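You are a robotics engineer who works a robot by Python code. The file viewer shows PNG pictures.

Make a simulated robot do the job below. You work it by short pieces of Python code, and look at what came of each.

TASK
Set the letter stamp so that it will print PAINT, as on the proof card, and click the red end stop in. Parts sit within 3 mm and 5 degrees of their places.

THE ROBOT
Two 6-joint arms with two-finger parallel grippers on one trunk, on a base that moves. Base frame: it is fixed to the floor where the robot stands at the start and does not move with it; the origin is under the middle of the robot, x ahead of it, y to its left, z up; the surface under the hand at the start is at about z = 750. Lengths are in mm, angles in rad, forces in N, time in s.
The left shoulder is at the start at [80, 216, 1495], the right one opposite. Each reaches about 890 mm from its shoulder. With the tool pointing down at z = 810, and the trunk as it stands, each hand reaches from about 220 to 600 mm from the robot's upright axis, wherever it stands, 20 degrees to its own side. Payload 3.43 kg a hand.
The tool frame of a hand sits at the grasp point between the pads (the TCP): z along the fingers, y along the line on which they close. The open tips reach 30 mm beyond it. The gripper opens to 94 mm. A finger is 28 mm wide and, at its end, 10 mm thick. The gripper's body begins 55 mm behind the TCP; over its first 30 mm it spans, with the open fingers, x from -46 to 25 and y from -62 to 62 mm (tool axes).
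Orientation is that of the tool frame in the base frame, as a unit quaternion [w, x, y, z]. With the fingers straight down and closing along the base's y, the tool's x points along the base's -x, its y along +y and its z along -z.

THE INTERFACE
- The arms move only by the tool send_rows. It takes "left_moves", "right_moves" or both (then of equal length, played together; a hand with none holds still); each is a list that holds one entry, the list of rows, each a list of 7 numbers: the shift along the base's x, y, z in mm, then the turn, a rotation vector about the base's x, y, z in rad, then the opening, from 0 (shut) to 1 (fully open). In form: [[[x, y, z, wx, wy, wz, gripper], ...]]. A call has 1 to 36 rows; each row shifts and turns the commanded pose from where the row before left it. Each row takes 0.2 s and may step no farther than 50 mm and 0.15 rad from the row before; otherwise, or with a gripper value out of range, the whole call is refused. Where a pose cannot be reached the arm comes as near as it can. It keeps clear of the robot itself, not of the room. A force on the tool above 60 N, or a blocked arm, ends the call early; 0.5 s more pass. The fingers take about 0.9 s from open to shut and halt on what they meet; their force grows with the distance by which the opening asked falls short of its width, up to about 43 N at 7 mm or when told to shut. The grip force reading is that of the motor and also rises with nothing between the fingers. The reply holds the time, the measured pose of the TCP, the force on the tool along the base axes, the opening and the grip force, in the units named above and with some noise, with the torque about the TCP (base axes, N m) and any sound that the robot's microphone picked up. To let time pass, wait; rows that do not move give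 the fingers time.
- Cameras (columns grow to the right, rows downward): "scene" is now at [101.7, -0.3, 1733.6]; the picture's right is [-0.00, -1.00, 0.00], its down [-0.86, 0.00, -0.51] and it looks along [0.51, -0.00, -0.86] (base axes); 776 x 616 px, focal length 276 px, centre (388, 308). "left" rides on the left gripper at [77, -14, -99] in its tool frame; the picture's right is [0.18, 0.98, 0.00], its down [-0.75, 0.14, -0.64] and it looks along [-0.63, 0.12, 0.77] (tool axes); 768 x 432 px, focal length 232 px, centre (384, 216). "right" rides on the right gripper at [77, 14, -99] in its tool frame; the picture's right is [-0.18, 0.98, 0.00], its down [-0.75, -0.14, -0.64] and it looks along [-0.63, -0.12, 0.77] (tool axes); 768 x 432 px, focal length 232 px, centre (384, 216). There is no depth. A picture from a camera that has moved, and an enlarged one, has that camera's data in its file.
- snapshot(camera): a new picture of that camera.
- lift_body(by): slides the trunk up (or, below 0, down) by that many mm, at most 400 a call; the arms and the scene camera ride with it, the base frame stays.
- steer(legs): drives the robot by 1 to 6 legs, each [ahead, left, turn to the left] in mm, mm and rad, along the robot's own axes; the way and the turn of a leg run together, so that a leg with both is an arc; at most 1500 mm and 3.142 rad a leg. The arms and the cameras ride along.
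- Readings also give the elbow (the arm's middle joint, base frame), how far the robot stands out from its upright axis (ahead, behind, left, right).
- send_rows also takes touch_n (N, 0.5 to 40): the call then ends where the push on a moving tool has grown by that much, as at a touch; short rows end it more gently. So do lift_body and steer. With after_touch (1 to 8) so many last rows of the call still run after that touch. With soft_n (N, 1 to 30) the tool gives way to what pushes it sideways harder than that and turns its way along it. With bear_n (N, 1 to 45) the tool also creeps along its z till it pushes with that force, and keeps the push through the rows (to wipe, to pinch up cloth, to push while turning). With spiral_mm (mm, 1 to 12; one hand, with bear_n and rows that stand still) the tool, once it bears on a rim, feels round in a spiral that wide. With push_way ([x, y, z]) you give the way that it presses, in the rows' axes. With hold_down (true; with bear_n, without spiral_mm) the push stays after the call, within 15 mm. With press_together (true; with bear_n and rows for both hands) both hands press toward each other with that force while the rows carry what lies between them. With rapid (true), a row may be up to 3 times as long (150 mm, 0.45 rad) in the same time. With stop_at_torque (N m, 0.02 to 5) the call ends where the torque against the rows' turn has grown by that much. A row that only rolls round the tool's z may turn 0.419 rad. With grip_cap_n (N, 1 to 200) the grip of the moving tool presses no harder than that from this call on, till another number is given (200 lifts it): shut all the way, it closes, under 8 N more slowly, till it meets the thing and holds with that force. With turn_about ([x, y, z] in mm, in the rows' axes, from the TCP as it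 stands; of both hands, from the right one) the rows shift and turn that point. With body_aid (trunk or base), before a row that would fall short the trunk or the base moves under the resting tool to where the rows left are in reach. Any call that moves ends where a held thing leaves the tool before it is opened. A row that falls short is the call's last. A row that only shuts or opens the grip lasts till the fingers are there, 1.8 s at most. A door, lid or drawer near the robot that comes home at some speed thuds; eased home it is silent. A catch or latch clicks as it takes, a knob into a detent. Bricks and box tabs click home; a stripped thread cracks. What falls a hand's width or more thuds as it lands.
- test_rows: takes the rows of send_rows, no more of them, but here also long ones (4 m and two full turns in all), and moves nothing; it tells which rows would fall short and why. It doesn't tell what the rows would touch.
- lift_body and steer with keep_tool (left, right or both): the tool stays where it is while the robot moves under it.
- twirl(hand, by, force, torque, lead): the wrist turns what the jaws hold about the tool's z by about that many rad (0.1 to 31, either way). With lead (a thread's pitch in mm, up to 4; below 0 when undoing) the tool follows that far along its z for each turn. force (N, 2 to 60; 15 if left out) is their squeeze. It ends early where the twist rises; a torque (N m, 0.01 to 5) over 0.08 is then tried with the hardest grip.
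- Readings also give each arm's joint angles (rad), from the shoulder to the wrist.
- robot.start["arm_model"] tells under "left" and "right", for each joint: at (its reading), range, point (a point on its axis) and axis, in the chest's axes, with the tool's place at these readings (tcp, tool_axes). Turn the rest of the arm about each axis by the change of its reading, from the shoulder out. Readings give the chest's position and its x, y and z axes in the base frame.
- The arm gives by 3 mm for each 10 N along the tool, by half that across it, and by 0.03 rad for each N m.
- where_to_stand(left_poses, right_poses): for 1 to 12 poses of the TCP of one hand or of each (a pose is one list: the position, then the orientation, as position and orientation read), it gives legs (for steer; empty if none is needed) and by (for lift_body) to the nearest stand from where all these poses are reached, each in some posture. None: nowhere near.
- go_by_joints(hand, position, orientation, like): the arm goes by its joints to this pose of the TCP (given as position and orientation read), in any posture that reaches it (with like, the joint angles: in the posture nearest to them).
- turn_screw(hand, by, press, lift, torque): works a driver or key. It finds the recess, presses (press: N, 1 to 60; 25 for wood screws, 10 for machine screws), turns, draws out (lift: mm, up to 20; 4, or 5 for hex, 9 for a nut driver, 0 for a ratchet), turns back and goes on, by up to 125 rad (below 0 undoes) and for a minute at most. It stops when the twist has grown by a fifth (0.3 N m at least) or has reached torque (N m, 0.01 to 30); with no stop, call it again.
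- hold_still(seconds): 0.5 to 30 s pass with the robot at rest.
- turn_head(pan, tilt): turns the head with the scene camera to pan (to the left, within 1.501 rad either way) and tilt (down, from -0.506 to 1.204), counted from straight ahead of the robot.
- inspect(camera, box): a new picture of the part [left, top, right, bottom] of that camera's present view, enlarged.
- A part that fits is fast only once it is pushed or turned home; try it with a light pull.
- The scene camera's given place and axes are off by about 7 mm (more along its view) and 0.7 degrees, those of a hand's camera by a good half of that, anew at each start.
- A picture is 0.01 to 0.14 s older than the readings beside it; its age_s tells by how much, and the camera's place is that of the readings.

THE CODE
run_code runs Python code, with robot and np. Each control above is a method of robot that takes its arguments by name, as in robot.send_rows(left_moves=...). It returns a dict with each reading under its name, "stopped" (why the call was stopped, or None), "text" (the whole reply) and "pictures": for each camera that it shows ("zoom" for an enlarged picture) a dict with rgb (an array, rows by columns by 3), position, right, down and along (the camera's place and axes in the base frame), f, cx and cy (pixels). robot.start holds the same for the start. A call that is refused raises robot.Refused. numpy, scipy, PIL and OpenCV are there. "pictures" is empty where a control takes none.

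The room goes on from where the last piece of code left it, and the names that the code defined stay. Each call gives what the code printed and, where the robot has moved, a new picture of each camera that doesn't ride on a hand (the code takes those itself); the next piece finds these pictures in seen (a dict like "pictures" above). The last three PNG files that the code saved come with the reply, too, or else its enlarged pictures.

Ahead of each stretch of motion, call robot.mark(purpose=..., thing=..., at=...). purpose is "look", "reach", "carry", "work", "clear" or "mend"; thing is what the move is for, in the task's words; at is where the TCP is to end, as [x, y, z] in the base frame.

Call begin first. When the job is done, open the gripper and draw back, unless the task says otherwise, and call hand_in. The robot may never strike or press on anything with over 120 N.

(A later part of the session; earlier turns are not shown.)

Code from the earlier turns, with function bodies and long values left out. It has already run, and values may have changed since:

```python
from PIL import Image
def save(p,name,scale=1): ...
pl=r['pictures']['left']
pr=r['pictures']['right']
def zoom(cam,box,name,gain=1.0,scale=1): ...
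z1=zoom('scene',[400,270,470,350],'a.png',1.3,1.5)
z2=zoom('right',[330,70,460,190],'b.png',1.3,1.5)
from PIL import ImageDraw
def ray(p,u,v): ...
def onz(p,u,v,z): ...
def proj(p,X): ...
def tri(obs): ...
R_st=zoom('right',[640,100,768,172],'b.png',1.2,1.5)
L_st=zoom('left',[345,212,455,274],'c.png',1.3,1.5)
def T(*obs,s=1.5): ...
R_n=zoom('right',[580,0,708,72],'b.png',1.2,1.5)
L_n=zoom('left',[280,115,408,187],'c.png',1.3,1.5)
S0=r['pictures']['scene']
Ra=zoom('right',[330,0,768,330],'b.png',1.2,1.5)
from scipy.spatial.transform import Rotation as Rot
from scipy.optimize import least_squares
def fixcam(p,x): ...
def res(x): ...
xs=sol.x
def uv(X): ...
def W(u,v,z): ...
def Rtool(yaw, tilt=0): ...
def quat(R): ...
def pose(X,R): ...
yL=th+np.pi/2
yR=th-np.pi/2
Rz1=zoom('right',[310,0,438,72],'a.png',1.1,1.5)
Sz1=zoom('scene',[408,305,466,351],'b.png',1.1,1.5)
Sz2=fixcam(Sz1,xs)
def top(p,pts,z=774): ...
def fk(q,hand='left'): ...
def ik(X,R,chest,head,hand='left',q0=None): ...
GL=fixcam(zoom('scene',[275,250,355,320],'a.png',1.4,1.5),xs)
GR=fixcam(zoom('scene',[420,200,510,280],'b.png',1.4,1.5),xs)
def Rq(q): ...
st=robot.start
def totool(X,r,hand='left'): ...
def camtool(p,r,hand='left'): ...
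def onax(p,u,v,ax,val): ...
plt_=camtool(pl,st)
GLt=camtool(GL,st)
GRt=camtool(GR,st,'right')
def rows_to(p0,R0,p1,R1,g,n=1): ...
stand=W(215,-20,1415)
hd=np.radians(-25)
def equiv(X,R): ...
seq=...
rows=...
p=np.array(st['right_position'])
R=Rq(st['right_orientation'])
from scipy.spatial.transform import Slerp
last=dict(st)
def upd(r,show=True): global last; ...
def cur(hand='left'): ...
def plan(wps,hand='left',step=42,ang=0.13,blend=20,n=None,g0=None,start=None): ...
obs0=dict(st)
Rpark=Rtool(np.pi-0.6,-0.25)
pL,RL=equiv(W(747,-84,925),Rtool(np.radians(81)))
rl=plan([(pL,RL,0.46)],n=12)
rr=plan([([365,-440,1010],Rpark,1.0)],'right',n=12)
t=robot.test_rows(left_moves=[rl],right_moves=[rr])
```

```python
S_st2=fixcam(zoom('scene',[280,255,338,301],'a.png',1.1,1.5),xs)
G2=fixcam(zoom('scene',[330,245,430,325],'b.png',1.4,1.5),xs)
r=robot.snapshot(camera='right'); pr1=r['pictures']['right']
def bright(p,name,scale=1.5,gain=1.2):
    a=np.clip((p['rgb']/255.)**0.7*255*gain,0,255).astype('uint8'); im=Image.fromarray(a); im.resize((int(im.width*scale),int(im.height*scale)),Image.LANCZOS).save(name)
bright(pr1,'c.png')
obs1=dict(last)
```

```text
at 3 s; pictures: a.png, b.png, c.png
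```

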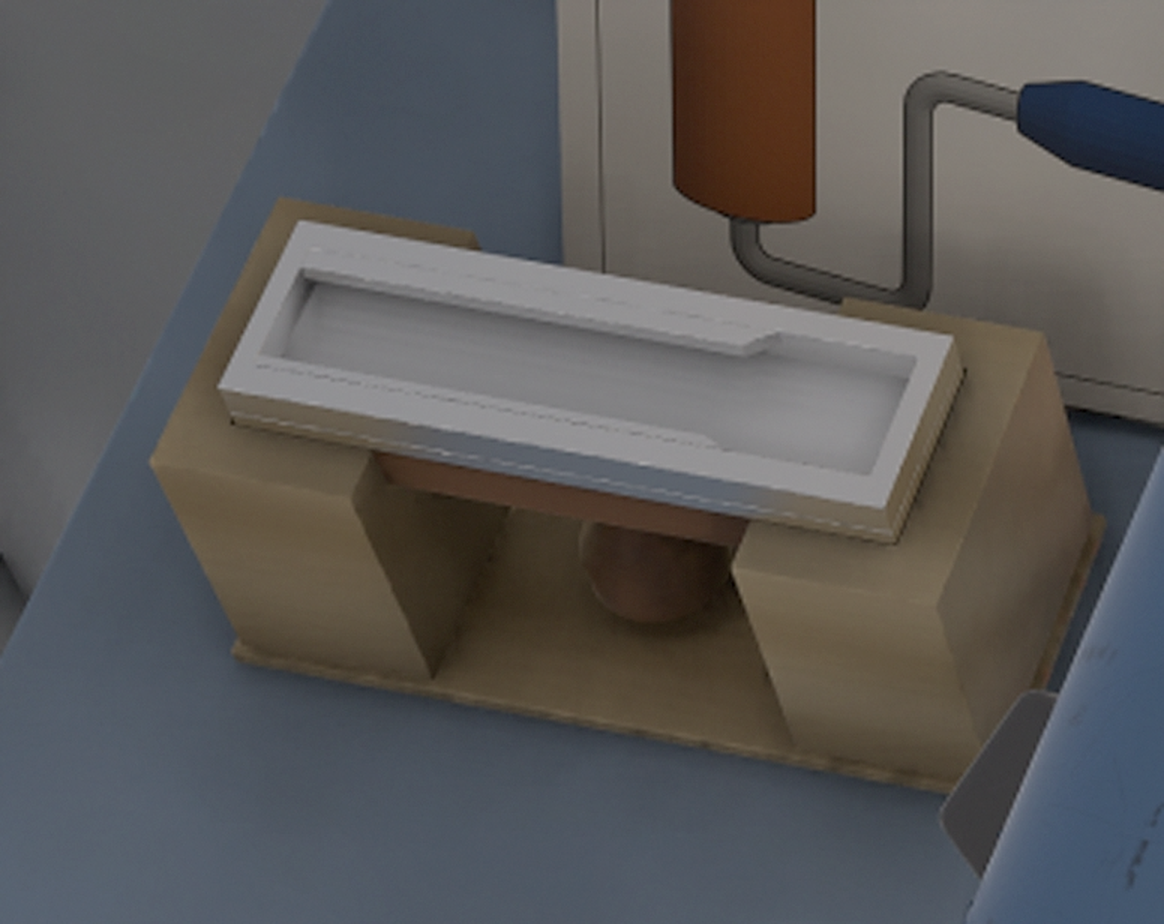

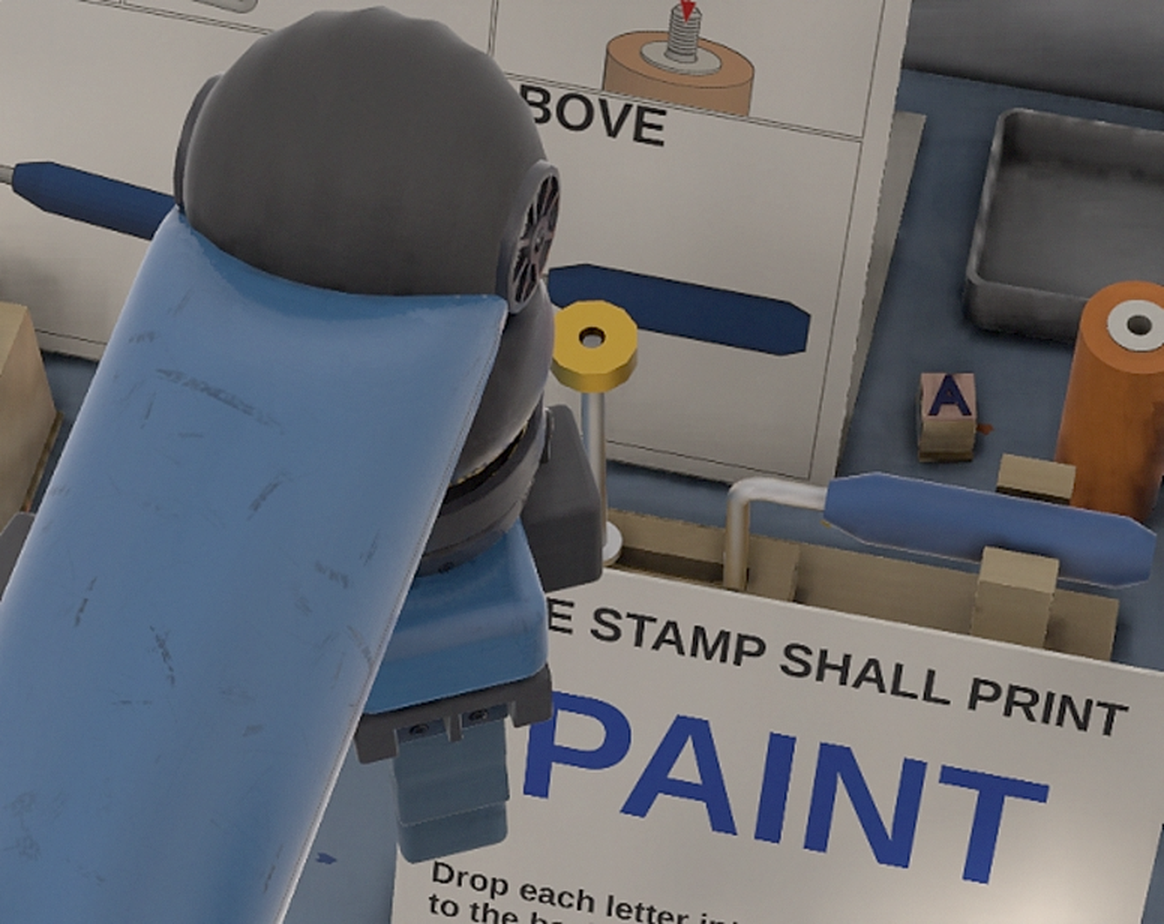

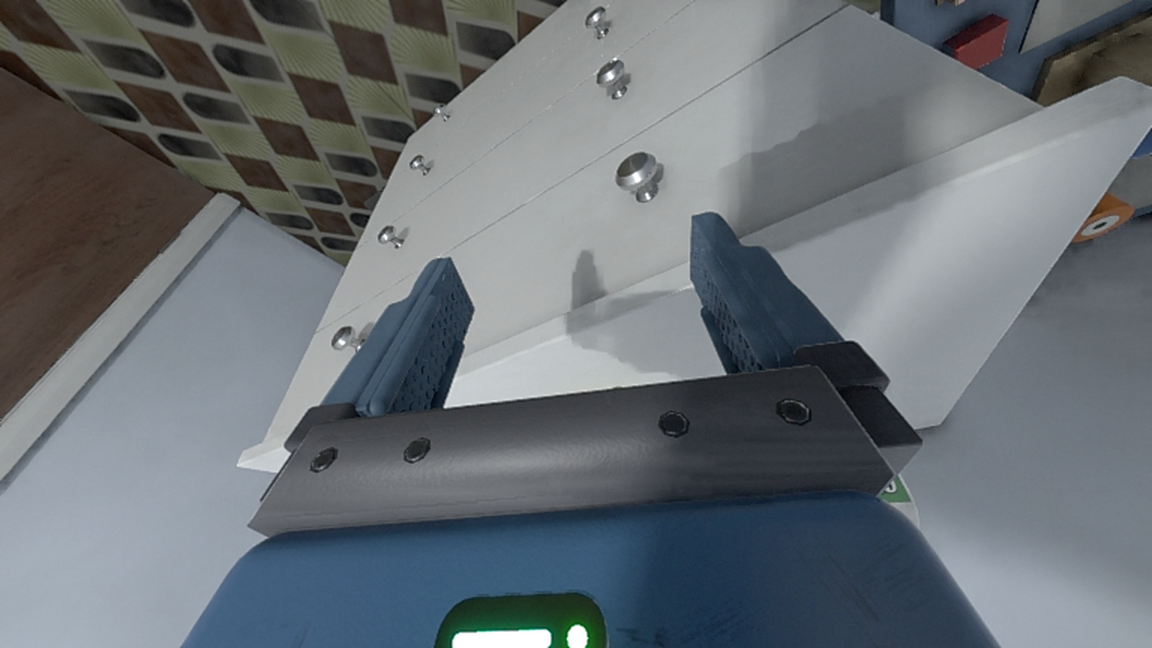

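```python
G2t=camtool(G2,last)
for a in [(602,578),(600,485),(570,408)]: print('box',onax(G2t,a[0]/1.5,a[1]/1.5,0,-46))
for a in [(551,718),(360,763),(545,600)]: print('body',onax(G2t,a[0]/1.5,a[1]/1.5,1,-47.5))
for a in [(507,840),(400,862)]: print('tip',onax(G2t,a[0]/1.5,a[1]/1.5,2,29))
print('cam',[onax(camtool(S_st2,last),940/1.5,818/1.5,2,zz) for zz in (-90,-110,-130)])
pl1=robot.snapshot(camera='left')['pictures']['left']; bright(pl1,'a.png')
L1a=zoom('left',[230,120,540,295],'b.png',1.2,1.5)
L1b=zoom('left',[460,0,768,175],'c.png',1.2,1.5)
```

```text
box [-46.   -10.59 -53.81]
box [-46.   -10.4  -94.96]
box [-46.    18.09 -88.74]
body [-22.87 -47.5  -54.91]
body [ 25.35 -47.5  -55.38]
body [ -22.8  -47.5 -109. ]
tip [-12.23 -33.18  29.  ]
tip [ 17.22 -31.89  29.  ]
cam [array([106.38,   5.35, -90.  ]), array([ 105.04,   -8.39, -110.  ]), array([ 103.71,  -22.14, -130.  ])]
at 3 s; pictures: a.png, b.png, c.png
```

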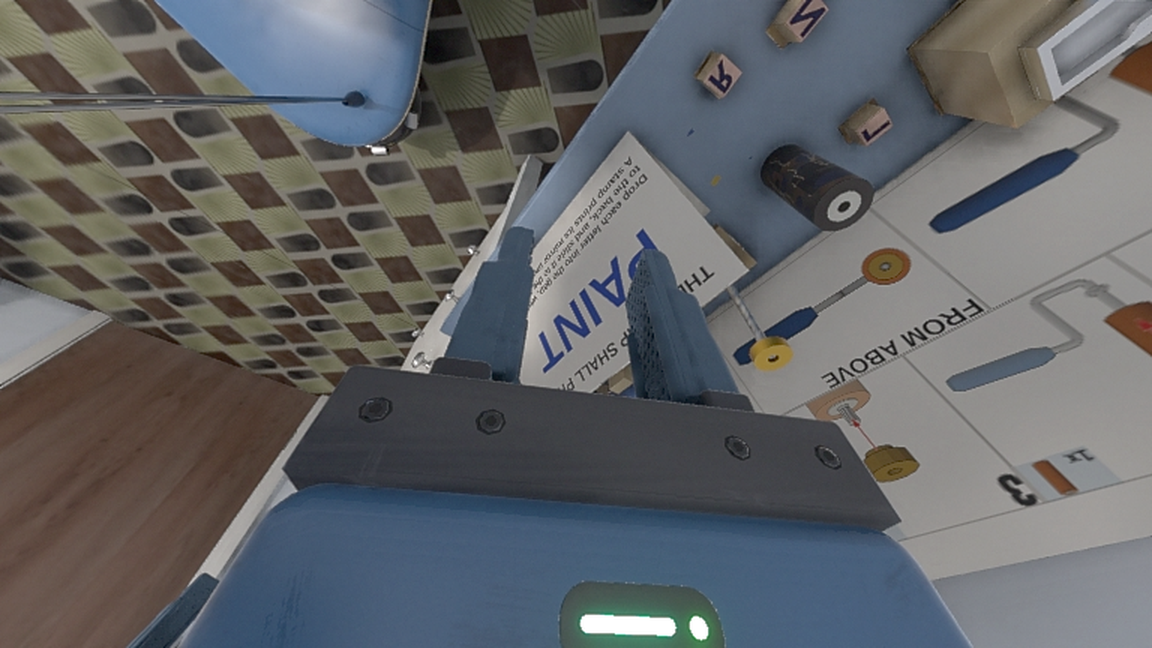

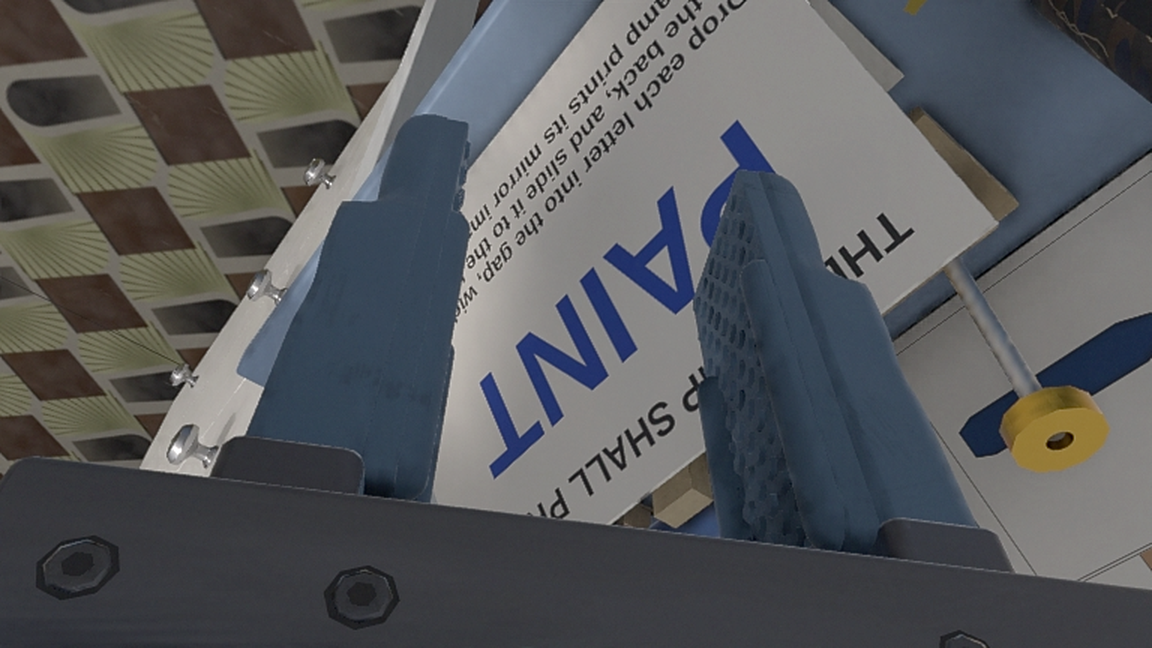

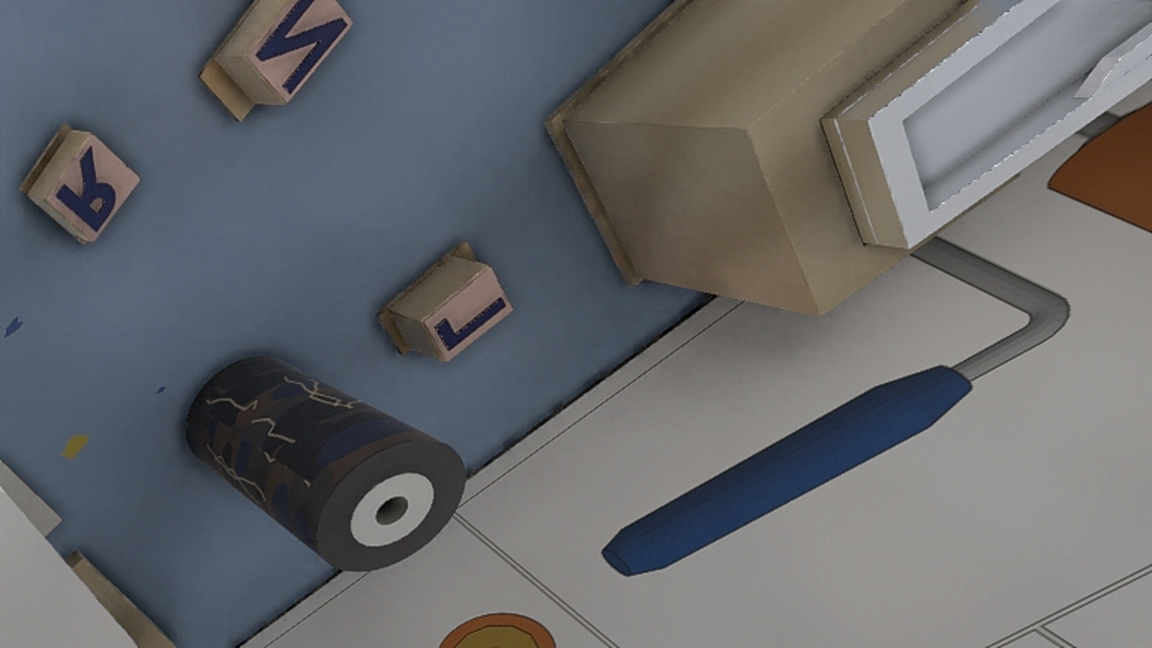

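```python
for a in [(432,10),(420,122),(378,153),(340,145)]: print([onz(pl1,a[0]/1.5,a[1]/1.5,zz) for zz in (100,250)])
tgt=W(212,-20,0)[:2]; x0,y0,h0=last['robot x, y, heading']; dth=hd-h0
d=tgt-np.array([x0,y0]); c,s=np.cos(-h0-dth/2),np.sin(-h0-dth/2); leg=np.array([c*d[0]-s*d[1],s*d[0]+c*d[1]])*(dth/2)/np.sin(dth/2)
print(leg,dth)
robot.mark(purpose='reach',thing='letter T',at=[713,-237,790])
r=upd(robot.steer(legs=[[float(leg[0]),float(leg[1]),float(dth)]])); print(last['robot x, y, heading'],tgt,uv(np.array(last['right_position'])))
```

```text
[array([206.19,  27.97, 100.  ]), array([250.11,  43.01, 250.  ])]
[array([ 222.92, -198.86,  100.  ]), array([ 264.34, -149.93,  250.  ])]
[array([ 136.47, -322.68,  100.  ]), array([ 190.81, -255.25,  250.  ])]
[array([  44.78, -346.58,  100.  ]), array([ 112.82, -275.58,  250.  ])]
[209.76 -16.7 ] -0.4353323129985824
stop None | L [ 742.79  -86.33 1003.3 ] yaw 80.7 z [-0.004, 0.005, -1.0] F [-0.39 -0.08 -0.4 ] g 42.5 0.0 chest [202.9, -64.2, 1495.1] t 5.6
[197.9, -61.1, -0.44] [203.15 -63.82] [ 461.31 -533.35 1010.3 ]
at 6 s; pictures: scene
```

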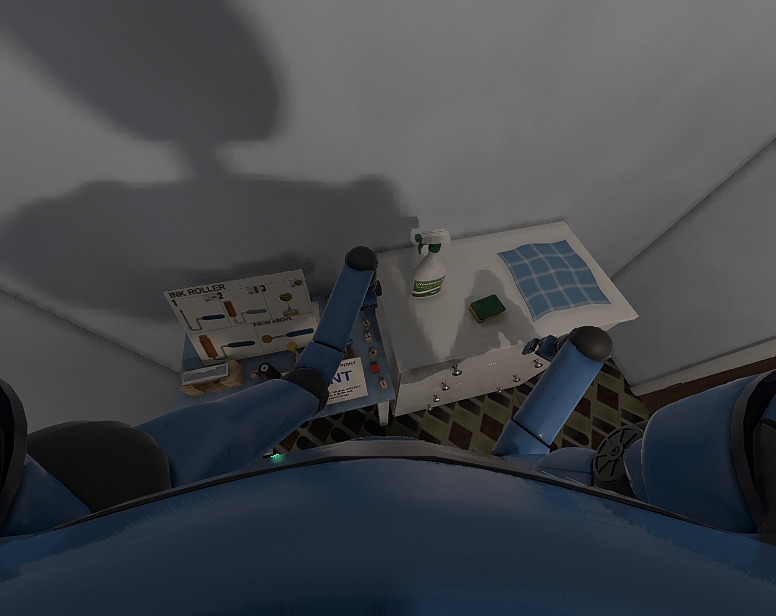

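```python
views={}
def mosaic(name,box=(128,0,640,288),k=4,cam='left'):
    """high-res stitched picture of the hand camera"""
    w,h=768//k,432//k
    nx=int(np.ceil((box[2]-box[0])/w));ny=int(np.ceil((box[3]-box[1])/h))
    img=np.zeros((ny*432,nx*768,3),'uint8');ps=[]
    for j in range(ny):
        for i in range(nx):
            z=robot.inspect(camera=cam,box=[box[0]+i*w,box[1]+j*h,box[0]+(i+1)*w,box[1]+(j+1)*h])['pictures']['zoom']
            img[j*432:(j+1)*432,i*768:(i+1)*768]=z['rgb'];ps.append(z)
    p=dict(ps[0]);p['rgb']=img;p['rd']=dict(last);views[name]=p
    return p
m=mosaic('hiT',(0,0,768,324),4); print({k:v for k,v in camtool(m,last).items() if k not in('rgb','rd')})
bright(m,'a.png',0.5)
upd(robot.lift_body(by=-80))
m=mosaic('loT',(0,0,768,324),4); print({k:v for k,v in camtool(m,last).items() if k not in('rgb','rd')})
bright(m,'b.png',0.5)
```

```text
{'position': array([ 77.91, -16.08, -99.73]), 'right': array([ 0.18,  0.98, -0.  ]), 'down': array([-0.75,  0.14, -0.65]), 'along': array([-0.63,  0.12,  0.76]), 'f': 928.5, 'cx': 1536.0, 'cy': 864.0, 'age_s': 0.101}
stop None | L [740.24 -86.37 923.9 ] yaw 80.6 z [0.001, 0.002, -1.0] F [-0.11 -0.43 -0.3 ] g 42.5 0.1 chest [199.1, -62.6, 1414.0] t 7.1
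{'position': array([  78.88,  -14.13, -100.9 ]), 'right': array([ 0.18,  0.98, -0.  ]), 'down': array([-0.75,  0.14, -0.64]), 'along': array([-0.63,  0.12,  0.77]), 'f': 928.5, 'cx': 1536.0, 'cy': 864.0, 'age_s': 0.071}
at 7 s; pictures: scene, a.png, b.png
```

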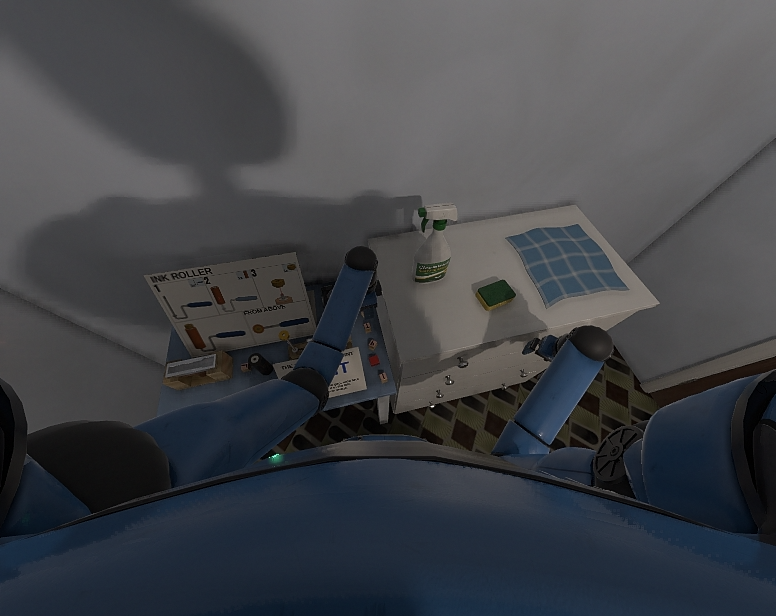

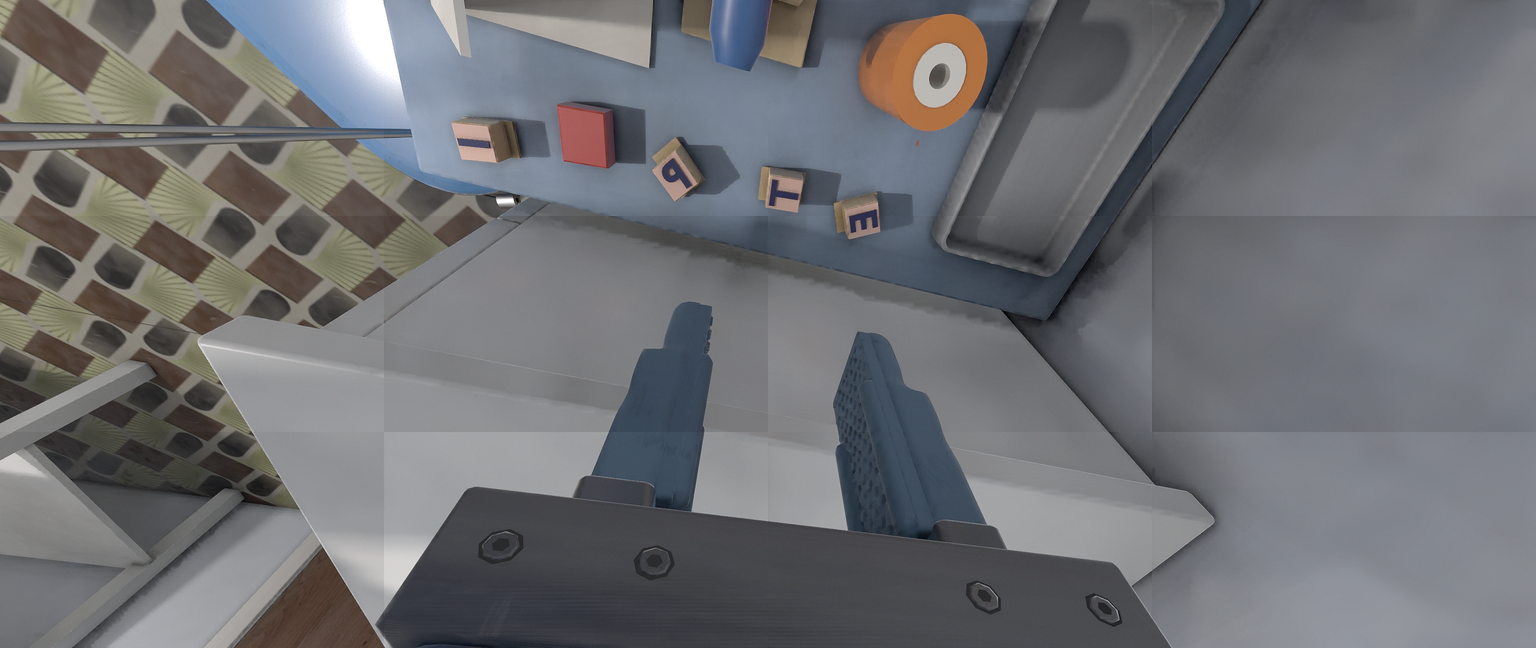

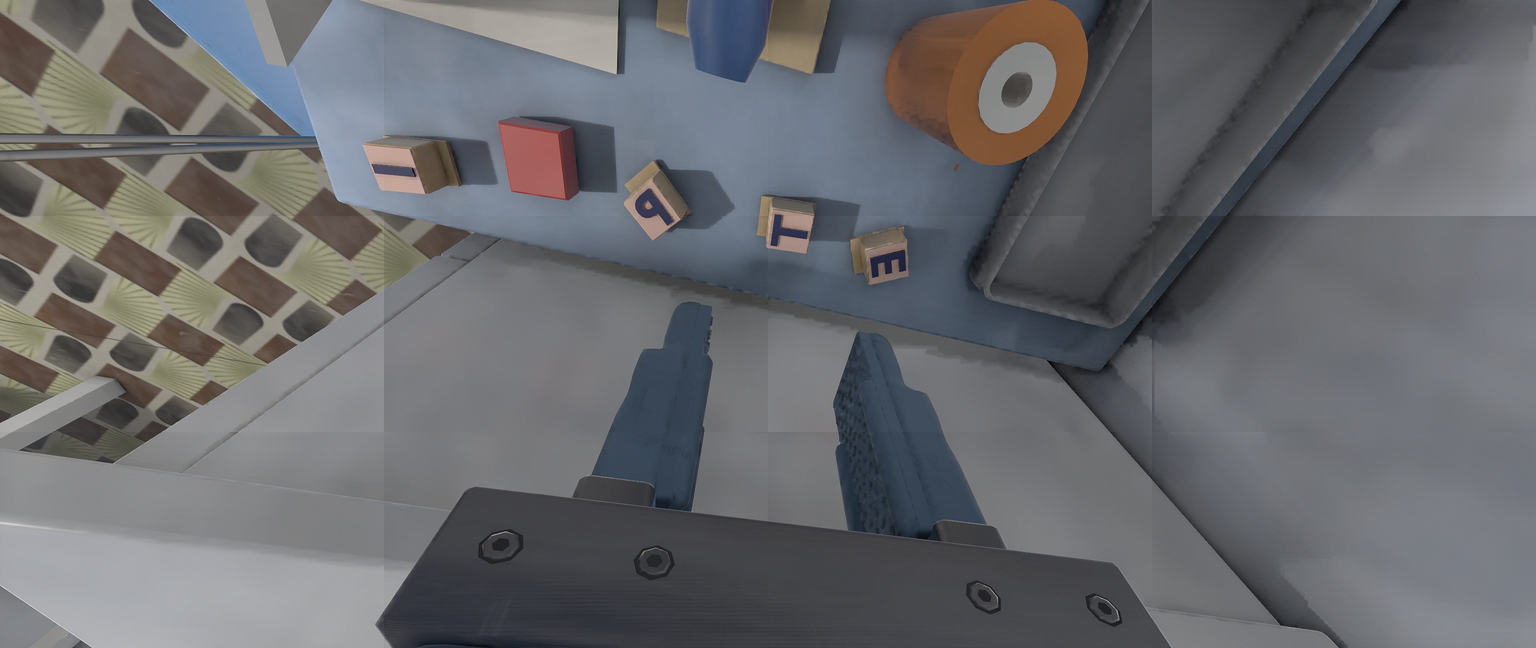

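```python
np.set_printoptions(precision=4)
for i in range(4):
    r=robot.snapshot(camera='left'); p=r['pictures']['left']; print(p['position'],p['right'],p['along'],p['f'],[k for k in r.keys()])
np.set_printoptions(precision=2)
g1=zoom('left',[180,235,340,325],'a.png',1.5,1.5)
g2=zoom('left',[455,265,615,355],'b.png',1.5,1.5)
g3=zoom('left',[290,140,530,275],'c.png',1.5,1.5)
```

```text
[ 704.7 -159.  1024.9] [0.9998 0.0205 0.0026] [ 0.0151 -0.6423 -0.7663] 232.1 ['stopped', 'text', 'taken', 'pictures']
[ 704.7 -159.  1024.9] [0.9998 0.0205 0.0026] [ 0.0151 -0.6423 -0.7663] 232.1 ['stopped', 'text', 'taken', 'pictures']
[ 704.7 -159.  1024.9] [0.9998 0.0205 0.0026] [ 0.0151 -0.6423 -0.7663] 232.1 ['stopped', 'text', 'taken', 'pictures']
[ 704.7 -159.  1024.9] [0.9998 0.0205 0.0026] [ 0.0151 -0.6423 -0.7663] 232.1 ['stopped', 'text', 'taken', 'pictures']
at 7 s; pictures: a.png, b.png, c.png
```

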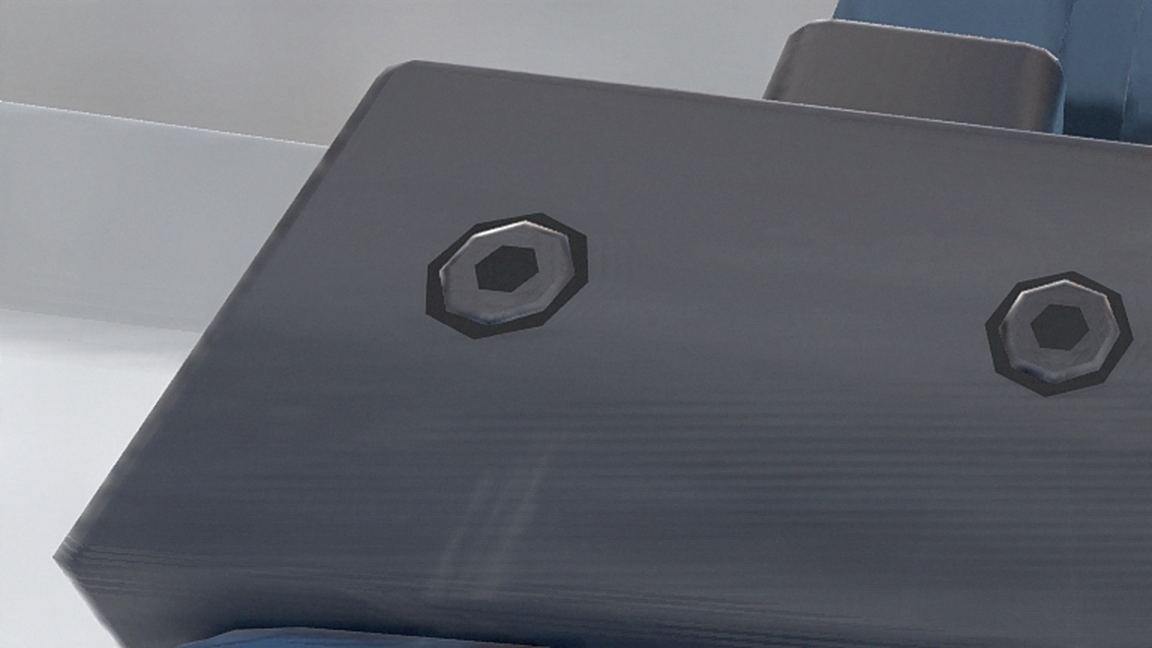

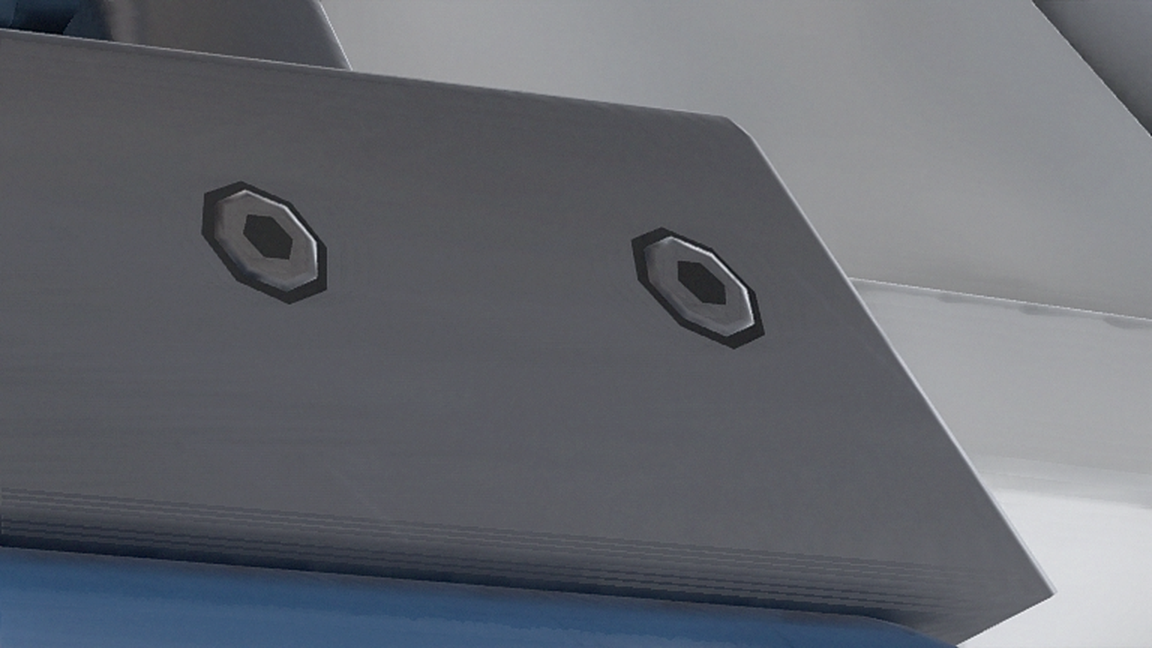

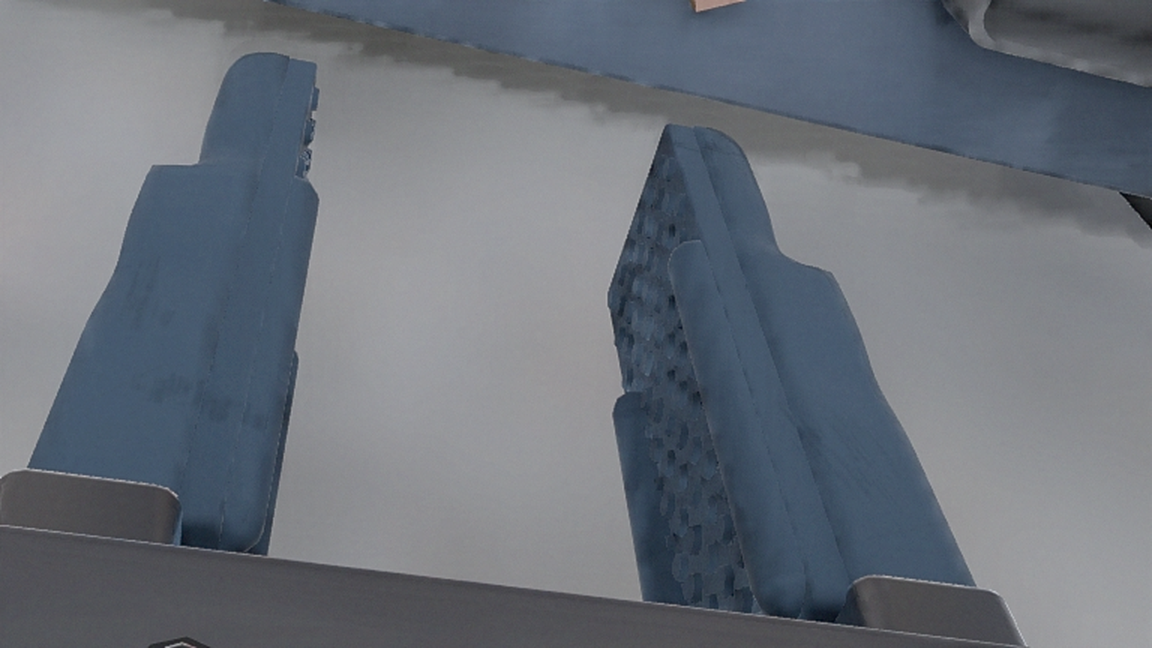

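```python
def nrm(p,u,v,s=1.5): return np.array([(u/s-p['cx'])/p['f'],(v/s-p['cy'])/p['f']])
def camR(p): return Rot.from_matrix(np.c_[p['right'],p['down'],p['along']])
pairs=[(pl,obs0),(pl1,obs1),(views['hiT'],views['hiT']['rd']),(views['loT'],views['loT']['rd'])]
Ms=Rot.concatenate([Rq(r['left_orientation']).inv()*camR(p) for p,r in pairs]); Rm0=Ms.mean(); print(Rm0.as_matrix().round(4).tolist(),(Ms*Rm0.inv()).as_rotvec()*1000)
print([totool(p['position'],r) for p,r in pairs])
tm0=np.array([77,-14,-99.])
gf=[('sa',-1,nrm(g1,507,275)),('sb',-1,nrm(g1,1059,333)),('sb',1,nrm(g2,264.5,242.5)),('sa',1,nrm(g2,697.5,287.5)),('pc',-1,nrm(g1,53,556)),('pc',1,nrm(g2,1056,593))]
pads=[([13.5,-21.25,29.5],nrm(g3,317,62)),([13.5,21.25,29.5],nrm(g3,667,123)),([-13.5,21.25,29.5],nrm(g3,608,297)),([13.5,-47,29.5],nrm(L_n,280,272)),([13.5,47,29.5],nrm(pl,937,347,2)),([-13.5,47,29.5],nrm(pl,906,412,2))]
def pc(X,Rm,tm):
    d=Rm.inv().apply(np.array(X,float)-tm); return d[...,:2]/d[...,2:]
def gres(x):
    Rm=Rot.from_rotvec(x[:3])*Rm0;tm=tm0+x[3:6];a,b,zs,c,zc=x[6:11]
    F={'sa':[25,a,zs],'sb':[25,b,zs],'pc':[24.5,c,zc]};out=[]
    for n,sg,o in gf: out+=list((pc(np.array(F[n])*[1,sg,1],Rm,tm)-o)/(0.001 if n!='pc' else 0.003))
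    for X,o in pads: out+=list((pc(X,Rm,tm)-o)/0.003)
    return np.r_[out,x[:3]/0.008,x[3:6]/4]
s=least_squares(gres,np.r_[np.zeros(6),40,20,-66,47,-76]); xg=s.x; print(np.degrees(xg[:3]),xg[3:],s.fun)
def crop(p,box,name,scale=1,gain=1.2,marks=None):
    a=np.clip((p['rgb'][box[1]:box[3],box[0]:box[2]]/255.)**0.75*255*gain,0,255).astype('uint8'); im=Image.fromarray(a); im=im.resize((int(im.width*scale),int(im.height*scale)),Image.BICUBIC)
    if marks is not None:
        d=ImageDraw.Draw(im)
        for poly in marks:
            q=[tuple((np.array(m)-box[:2])*scale) for m in poly]; d.line(q,fill=(0,255,0),width=1)
    im.save(name)
crop(views['hiT'],[860,160,1820,500],'a.png',1.5); crop(views['loT'],[680,200,1860,600],'b.png',1.3)
```

```text
[[0.1844, -0.7531, -0.6315], [0.9828, 0.1414, 0.1184], [0.0001, -0.6425, 0.7663]] [[ 1.6   0.74  0.67]
 [ 1.82  3.22 -2.1 ]
 [-2.11 -2.94  0.61]
 [-1.31 -1.02  0.82]]
[array([ 76.43, -12.55, -99.4 ]), array([ 77.79, -13.45, -99.93]), array([ 77.91, -16.08, -99.73]), array([  78.88,  -14.13, -100.9 ])]
[ 0.05 -0.46  0.19] [ -2.8   -2.26   4.19  38.33  21.02 -62.93  46.01 -72.69] [ 0.3  -0.17 -0.21 -0.02 -0.23 -0.16  0.35  0.36 -0.    0.06  0.01 -0.08  0.95  0.57 -1.18 -0.12 -1.1  -0.64 -0.45  0.34  0.68 -1.38 -0.69  1.41  0.1  -1.
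  0.41 -0.7  -0.56  1.05]
at 7 s; pictures: a.png, b.png
```

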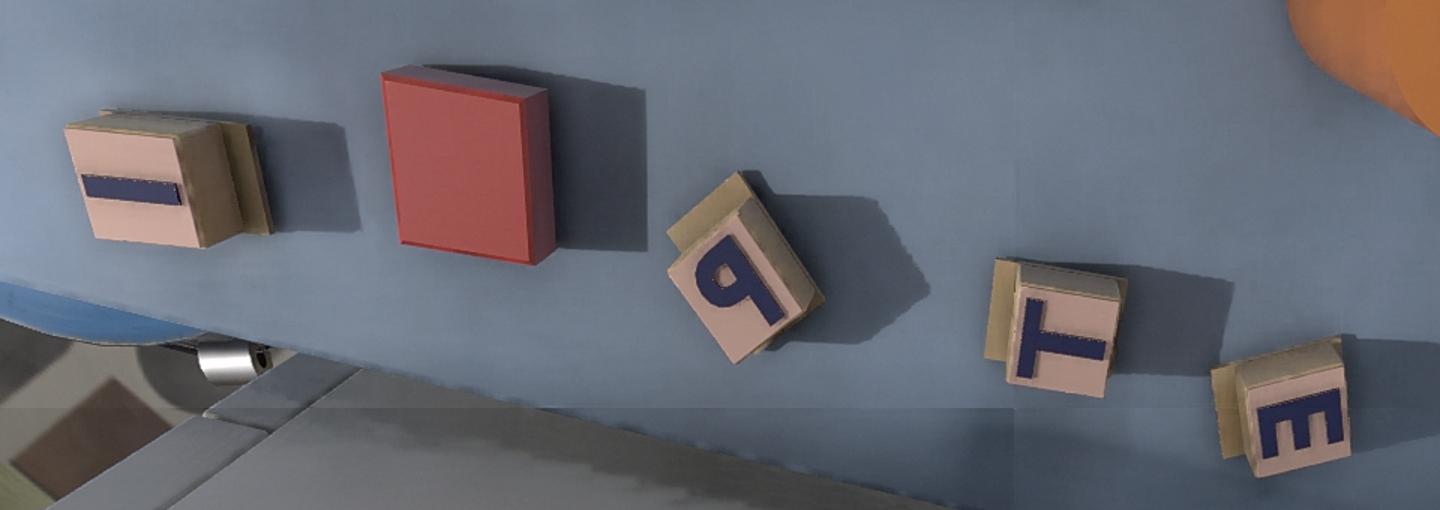

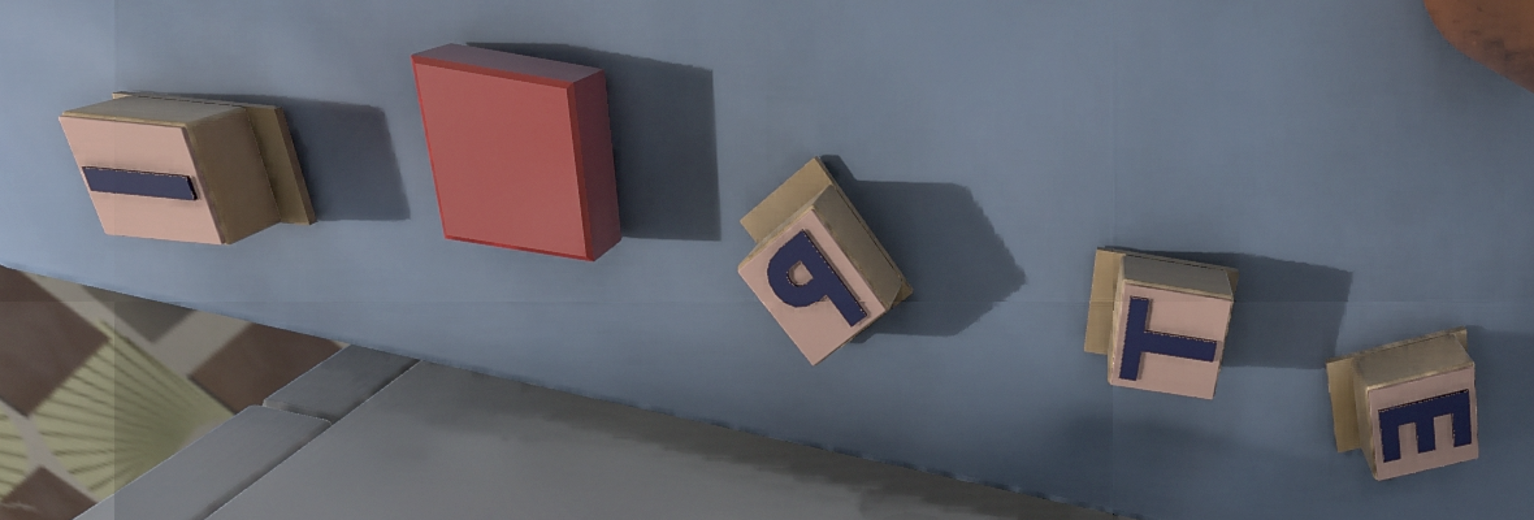

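```python
VW={}  # name -> dict(kind, pose prior, frame)
def toolpose(p,rd):
    Ra=camR(p)*Rm0.inv(); ta=np.array(p['position'])-Ra.apply(tm0)
    Rb=Rq(rd['left_orientation']); tb=np.array(rd['left_position'])
    return (ta+tb)/2, Rot.concatenate([Ra,Rb]).mean()
def addview(n,p,rd,frame='B'):
    t,R=toolpose(p,rd); VW[n]=dict(kind='L',t=t,R=R,frame=frame)
addview('v0',pl,obs0,'A');addview('v1',pl1,obs1,'A')
for n in('hiT','loT'): addview(n,views[n],views[n]['rd'])
VW['r0']=dict(kind='C',t=np.array(pr['position']),R=camR(pr),frame='A');VW['s0']=dict(kind='C',t=np.array(S0['position']),R=camR(S0),frame='A')
OB=[]
def ob(vn,p,d,s=1.5,off=(0,0),sig=0.001):
    for k,(u,v) in d.items(): OB.append((vn,k,nrm(p,u+off[0]*s,v+off[1]*s,s),sig))
ob('v0',L_n,dict(N0=(655,389),N1=(772,419),N2=(746,510),N3=(634,480),R0=(356,172),R1=(472,202),R2=(456,316),R3=(344,287),Nf0=(639,329),Nf3=(616,424)))
ob('r0',R_n,dict(N0=(671,239),N1=(808,228),N2=(727,376),N3=(594,388),R0=(393,74),R1=(525,60),R2=(445,236),R3=(322,251),Nf0=(527,235),Nf3=(456,385)))
ob('v0',L_st,dict(FR=(257,305),BR=(175,459),FL=(969,506),iFR=(273,337),iBR=(215,447),iFL=(928,525),cFR=(217,186),cBR=(91,437)))
ob('r0',R_st,dict(FR=(325,191),BR=(132,429),FL=(1102,213),iFR=(323,232),iBR=(187,398),iFL=(1036,254),cFR=(250,91),BL=(857,450)))
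ob('v1',L1b,dict(N0=(250,57),N2=(353,24),N3=(285,104),R0=(47,186),R1=(93,137),R2=(139,178),R3=(92,240),Nf0=(199,77),Nf3=(239,122),FR=(867,119),BR=(908,249),iFR=(904,121),iBR=(929,212),cFR=(748,128),cBR=(820,316)),sig=0.002)
ob('s0',S_st2,dict(FR=(886,509),BR=(952,336),FL=(219,386),BL=(300,221),iFR=(872,476),iBR=(917,358),cFR=(937,605),cBR=(1043,333)),sig=0.0006)
ob('s0',Sz1,dict(X0=(534,438),X1=(688,455),X2=(693,329),X3=(540,313),I0=(617,626),I1=(720,630),I2=(722,738),I3=(617,732),P1=(615,124),P2=(699,67),P3=(761,132),P0=(677,191)),sig=0.0006)
ob('r0',Rz1,dict(X0=(666,402),X1=(490,414),X2=(507,606),X3=(674,595)))
ob('r0',z2,dict(T0=(433,337),T1=(491,335),T2=(493,392),T3=(437,394),P0=(443,97),P1=(489,143),P2=(442,194),P3=(396,146),A0=(849,549),A1=(796,555),A2=(795,503),A3=(849,498),ORG=(684,599)),sig=0.0015)
ob('s0',z1,dict(A0=(287,84),A1=(340,85),A2=(341,132),A3=(287,130),T2=(641,281),T3=(699,283),ORG=(504,37)),sig=0.0008)
ob('hiT',views['hiT'],dict(I3=(65,128),I0=(174,138),I1=(198,248),I2=(96,239),X0=(381,73),X3=(524,98),X2=(535,266),X1=(400,243),P0=(669,271),P1=(737,211),P2=(804,307),P3=(736,363),T1=(1020,285),T2=(1118,301),T3=(1104,397),T0=(1010,382)),1.5,(860,160))
ob('loT',views['loT'],dict(I3=(59,116),I0=(185,127),I1=(221,244),I2=(105,234),X0=(412,56),X3=(573,85),X2=(593,262),X1=(445,239),P0=(738,269),P1=(813,205),P2=(885,309),P3=(814,365),T1=(1125,281),T2=(1231,299),T3=(1213,399),T0=(1113,383)),1.3,(680,200))
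ob('hiT',views['hiT'],dict(ORG=(939,75),CAB0=(200,342),CAB1=(1215,521),CARD=(470,56)),0.5,sig=0.003)
ob('loT',views['loT'],dict(ORG=(1016,89),CARD=(287,65)),0.5,sig=0.003)
ob('r0',Ra,dict(CARD=(446,146),CAB0=(236,5),CAB1=(312,520)),sig=0.004)
def campose(v,dx,Rm,tm,se=None):
    R=Rot.from_rotvec(dx[:3])*v['R'];t=v['t']+dx[3:]
    if v['kind']=='L': t=t+R.apply(tm);R=R*Rm
    if v['frame']=='A' and se is not None:
        Q=Rot.from_rotvec([0,0,se[2]]);c=np.array([200,0,0.]);t=Q.apply(t-c)+c+np.r_[se[:2],0];R=Q*R
    return t,R
PT={}
def bundle():
    global Rm,tm,xg,PT
    names=sorted({o[1] for o in OB if sum(q[1]==o[1] for q in OB)>1});vn=list(VW);O=[o for o in OB if o[1] in names]
    Rm=Rot.from_rotvec(xg[:3])*Rm0;tm=tm0+xg[3:6];X0=[]
    for k in names:
        A=np.zeros((3,3));b=np.zeros(3)
        for o in O:
            if o[1]==k:
                t,R=campose(VW[o[0]],np.zeros(6),Rm,tm);d=R.apply(np.r_[o[2],1]);d/=np.linalg.norm(d);M=np.eye(3)-np.outer(d,d);A+=M;b+=M@t
        X0.append(np.linalg.solve(A,b))
    vi=np.array([vn.index(o[0]) for o in O]);pi=np.array([names.index(o[1]) for o in O]);oo=np.array([o[2] for o in O]);sg=np.array([o[3] for o in O])
    tops=[i for i,k in enumerate(names) if len(k)==2 and k[0] in 'NRIPTA' and k[1].isdigit()]
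    sts=[i for i,k in enumerate(names) if k in('FR','BR','FL','BL','iFR','iBR','iFL')]
    reds=[i for i,k in enumerate(names) if k[0]=='X']
    def f(x):
        Rm=Rot.from_rotvec(x[:3])*Rm0;tm=tm0+x[3:6];se=x[11:14];D=x[14:14+6*len(vn)].reshape(-1,6);X=x[14+6*len(vn):].reshape(-1,3)
        cp=[campose(VW[n],D[i],Rm,tm,se) for i,n in enumerate(vn)];ts=np.array([c[0] for c in cp]);Rs=np.array([c[1].as_matrix() for c in cp])
        d=np.einsum('nji,nj->ni',Rs[vi],X[pi]-ts[vi]);e=(d[:,:2]/d[:,2:]-oo)/sg[:,None]
        pri=[D[i]/(np.r_[[0.002]*3,[0.6]*3] if VW[n]['kind']=='L' else np.r_[[0.01]*3,[5]*3]) for i,n in enumerate(vn)]
        return np.r_[e.ravel(),gres(x[:11]),se/[4,4,0.005],np.ravel(pri),(X[tops,2]-X[tops,2].mean())/0.3,(X[sts,2]-X[sts,2].mean())/0.3,(X[reds,2]-X[reds,2].mean())/0.3]
    s=least_squares(f,np.r_[xg,np.zeros(3+6*len(vn)),np.ravel(X0)],loss='soft_l1',f_scale=2,x_scale='jac');x=s.x
    xg=x[:11];Rm=Rot.from_rotvec(x[:3])*Rm0;tm=tm0+x[3:6];PT=dict(zip(names,x[14+6*len(vn):].reshape(-1,3)))
    sd=np.sqrt(np.diag(np.linalg.inv(s.jac.T@s.jac)))
    print('mount',np.degrees(x[:3]),x[3:6],'sd',np.degrees(sd[:3]),sd[3:6],'se',x[11:13],np.degrees(x[13]).round(2),'rms',np.sqrt(np.mean(s.fun[:2*len(O)]**2)).round(2))
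    for i,n in enumerate(vn): VW[n]['d']=x[14+6*i:20+6*i]; print('  ',n,VW[n]['d'][:3]*1000,VW[n]['d'][3:])
bundle()
for k,v in PT.items(): print(k,uv(v))
```

```text
mount [0.08 0.14 0.23] [-4.03 -1.89  3.42] sd [0.06 0.14 0.1 ] [0.46 0.22 0.65] se [-1.09  0.7 ] 0.07 rms 1.71
   v0 [ 1.91  0.27 -1.96] [-0.18  0.29 -0.06]
   v1 [-1.33 -0.94  2.2 ] [ 0.16 -0.31  0.04]
   hiT [ 1.69  0.69 -0.76] [ 0.11 -0.1   0.13]
   loT [1.11 0.16 0.57] [-0.08  0.08  0.  ]
   r0 [-4.86 -5.12 -2.98] [ 0.38  1.22 -4.7 ]
   s0 [-10.07   1.87  -3.92] [-1.07  1.49 -4.05]
A0 [818.52  67.91 769.54]
A1 [821.91  47.97 769.53]
A2 [799.93  44.01 769.53]
A3 [797.09  63.97 769.53]
BL [732.86 538.14 826.01]
BR [732.16 397.36 826.04]
CAB0 [ 567.43 -122.78  972.33]
CAB1 [ 987.65 -144.46  944.29]
CARD [624.   -38.99 897.39]
FL [688.85 537.83 825.81]
FR [688.34 397.38 826.04]
I0 [566.95 -86.92 769.52]
I1 [ 568.99 -106.09  769.69]
I2 [ 548.17 -109.17  769.59]
I3 [545.69 -90.07 769.52]
N0 [575.23 324.31 769.6 ]
N1 [573.17 345.25 769.38]
N2 [592.19 347.06 769.55]
N3 [594.15 325.91 769.6 ]
Nf0 [575.22 318.65 748.48]
Nf3 [595.27 320.36 749.06]
ORG [796.63  -6.21 845.36]
P0 [664.51 -88.4  769.47]
P1 [677.52 -74.17 769.39]
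P2 [692.89 -89.09 769.54]
P3 [ 679.98 -103.14  769.49]
R0 [556.73 266.35 769.47]
R1 [554.69 285.17 769.58]
R2 [575.51 287.75 769.47]
R3 [577.68 268.75 769.64]
T0 [739.37 -93.06 769.54]
T1 [737.3  -73.83 769.61]
T2 [758.17 -72.26 769.58]
T3 [760.17 -91.52 769.55]
X0 [605.99 -67.34 764.79]
X1 [608.26 -97.04 764.86]
X2 [635.95 -94.88 764.88]
X3 [633.59 -65.28 764.86]
cBR [745.58 384.52 814.13]
cFR [675.58 384.75 814.21]
iBR [725.85 402.82 826.05]
iFL [696.03 533.34 825.95]
iFR [695.34 402.85 826.09]
at 7 s; pictures: none, as the robot has not moved
```

```python
OB=[o for o in OB if not o[1].startswith('CAB')]
bundle()
for k in('T0','T1','T2','T3','Nf0','FR','ORG','CARD','X0'): print(k,uv(PT[k]))
def cal(p,vn=None,rd=None):
    if vn: t,R=campose(VW[vn],VW[vn].get('d',np.zeros(6)),Rm,tm)
    else:
        tt,Rt=toolpose(p,rd or p.get('rd') or last); t=tt+Rt.apply(tm);R=Rt*Rm
    M=R.as_matrix();q=dict(p);q.update(position=t,right=M[:,0],down=M[:,1],along=M[:,2]);return q
hi=cal(views['hiT'],'hiT');lo=cal(views['loT'],'loT')
for zz in (860,876,900,930): print(zz,uv(onz(hi,400,684,zz)),uv(onz(hi,2430,1042,zz)),uv(onz(lo,0,1044,zz)),uv(onz(lo,820,1150,zz)),uv(onz(pr1,1150/1.5,90/1.5,zz)))
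S2=fixcam(zoom('scene',[330,290,450,400],'a.png',1.3,1.5),xs)
crop(hi,[300,560,1100,900],'b.png',1.5)
```

```text
mount [0.05 0.01 0.21] [-3.68 -2.02  3.5 ] sd [0.06 0.13 0.1 ] [0.46 0.22 0.63] se [-1.46  0.42] 0.09 rms 0.67
   v0 [ 1.33  1.11 -1.61] [-0.27  0.18 -0.22]
   v1 [-0.48 -0.84  1.37] [ 0.18 -0.17  0.1 ]
   hiT [ 0.05  0.01 -0.94] [0.05 0.15 0.17]
   loT [ 0.6  -0.18  0.65] [-0.02 -0.16  0.05]
   r0 [-1.81  0.25 -1.46] [ 3.33 -0.68 -4.66]
   s0 [-9.99  3.39 -3.28] [ 0.58  0.81 -2.68]
T0 [739.54 -93.55 769.85]
T1 [737.46 -74.32 769.91]
T2 [758.31 -72.74 769.88]
T3 [760.32 -92.   769.85]
Nf0 [574.89 318.21 749.01]
FR [688.39 397.19 825.96]
ORG [796.73  -6.54 845.38]
CARD [624.61 -39.04 898.09]
X0 [606.34 -67.87 765.12]
860 [ 430.84 -216.96  860.  ] [1134.21 -216.53  860.  ] [ 364.23 -297.89  860.  ] [ 565.33 -302.79  860.  ] [633.29 -42.92 860.  ]
876 [ 450.31 -203.4   876.  ] [1106.75 -203.    876.  ] [ 399.75 -269.53  876.  ] [ 580.81 -273.94  876.  ] [614.26 -61.29 876.  ]
900 [ 479.52 -183.06  900.  ] [1065.56 -182.71  900.  ] [ 453.02 -226.98  900.  ] [ 604.02 -230.66  900.  ] [585.72 -88.85 900.  ]
930 [ 516.03 -157.65  930.  ] [1014.08 -157.34  930.  ] [ 519.62 -173.8   930.  ] [ 633.03 -176.56  930.  ] [ 550.05 -123.3   930.  ]
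at 7 s; pictures: a.png, b.png
```

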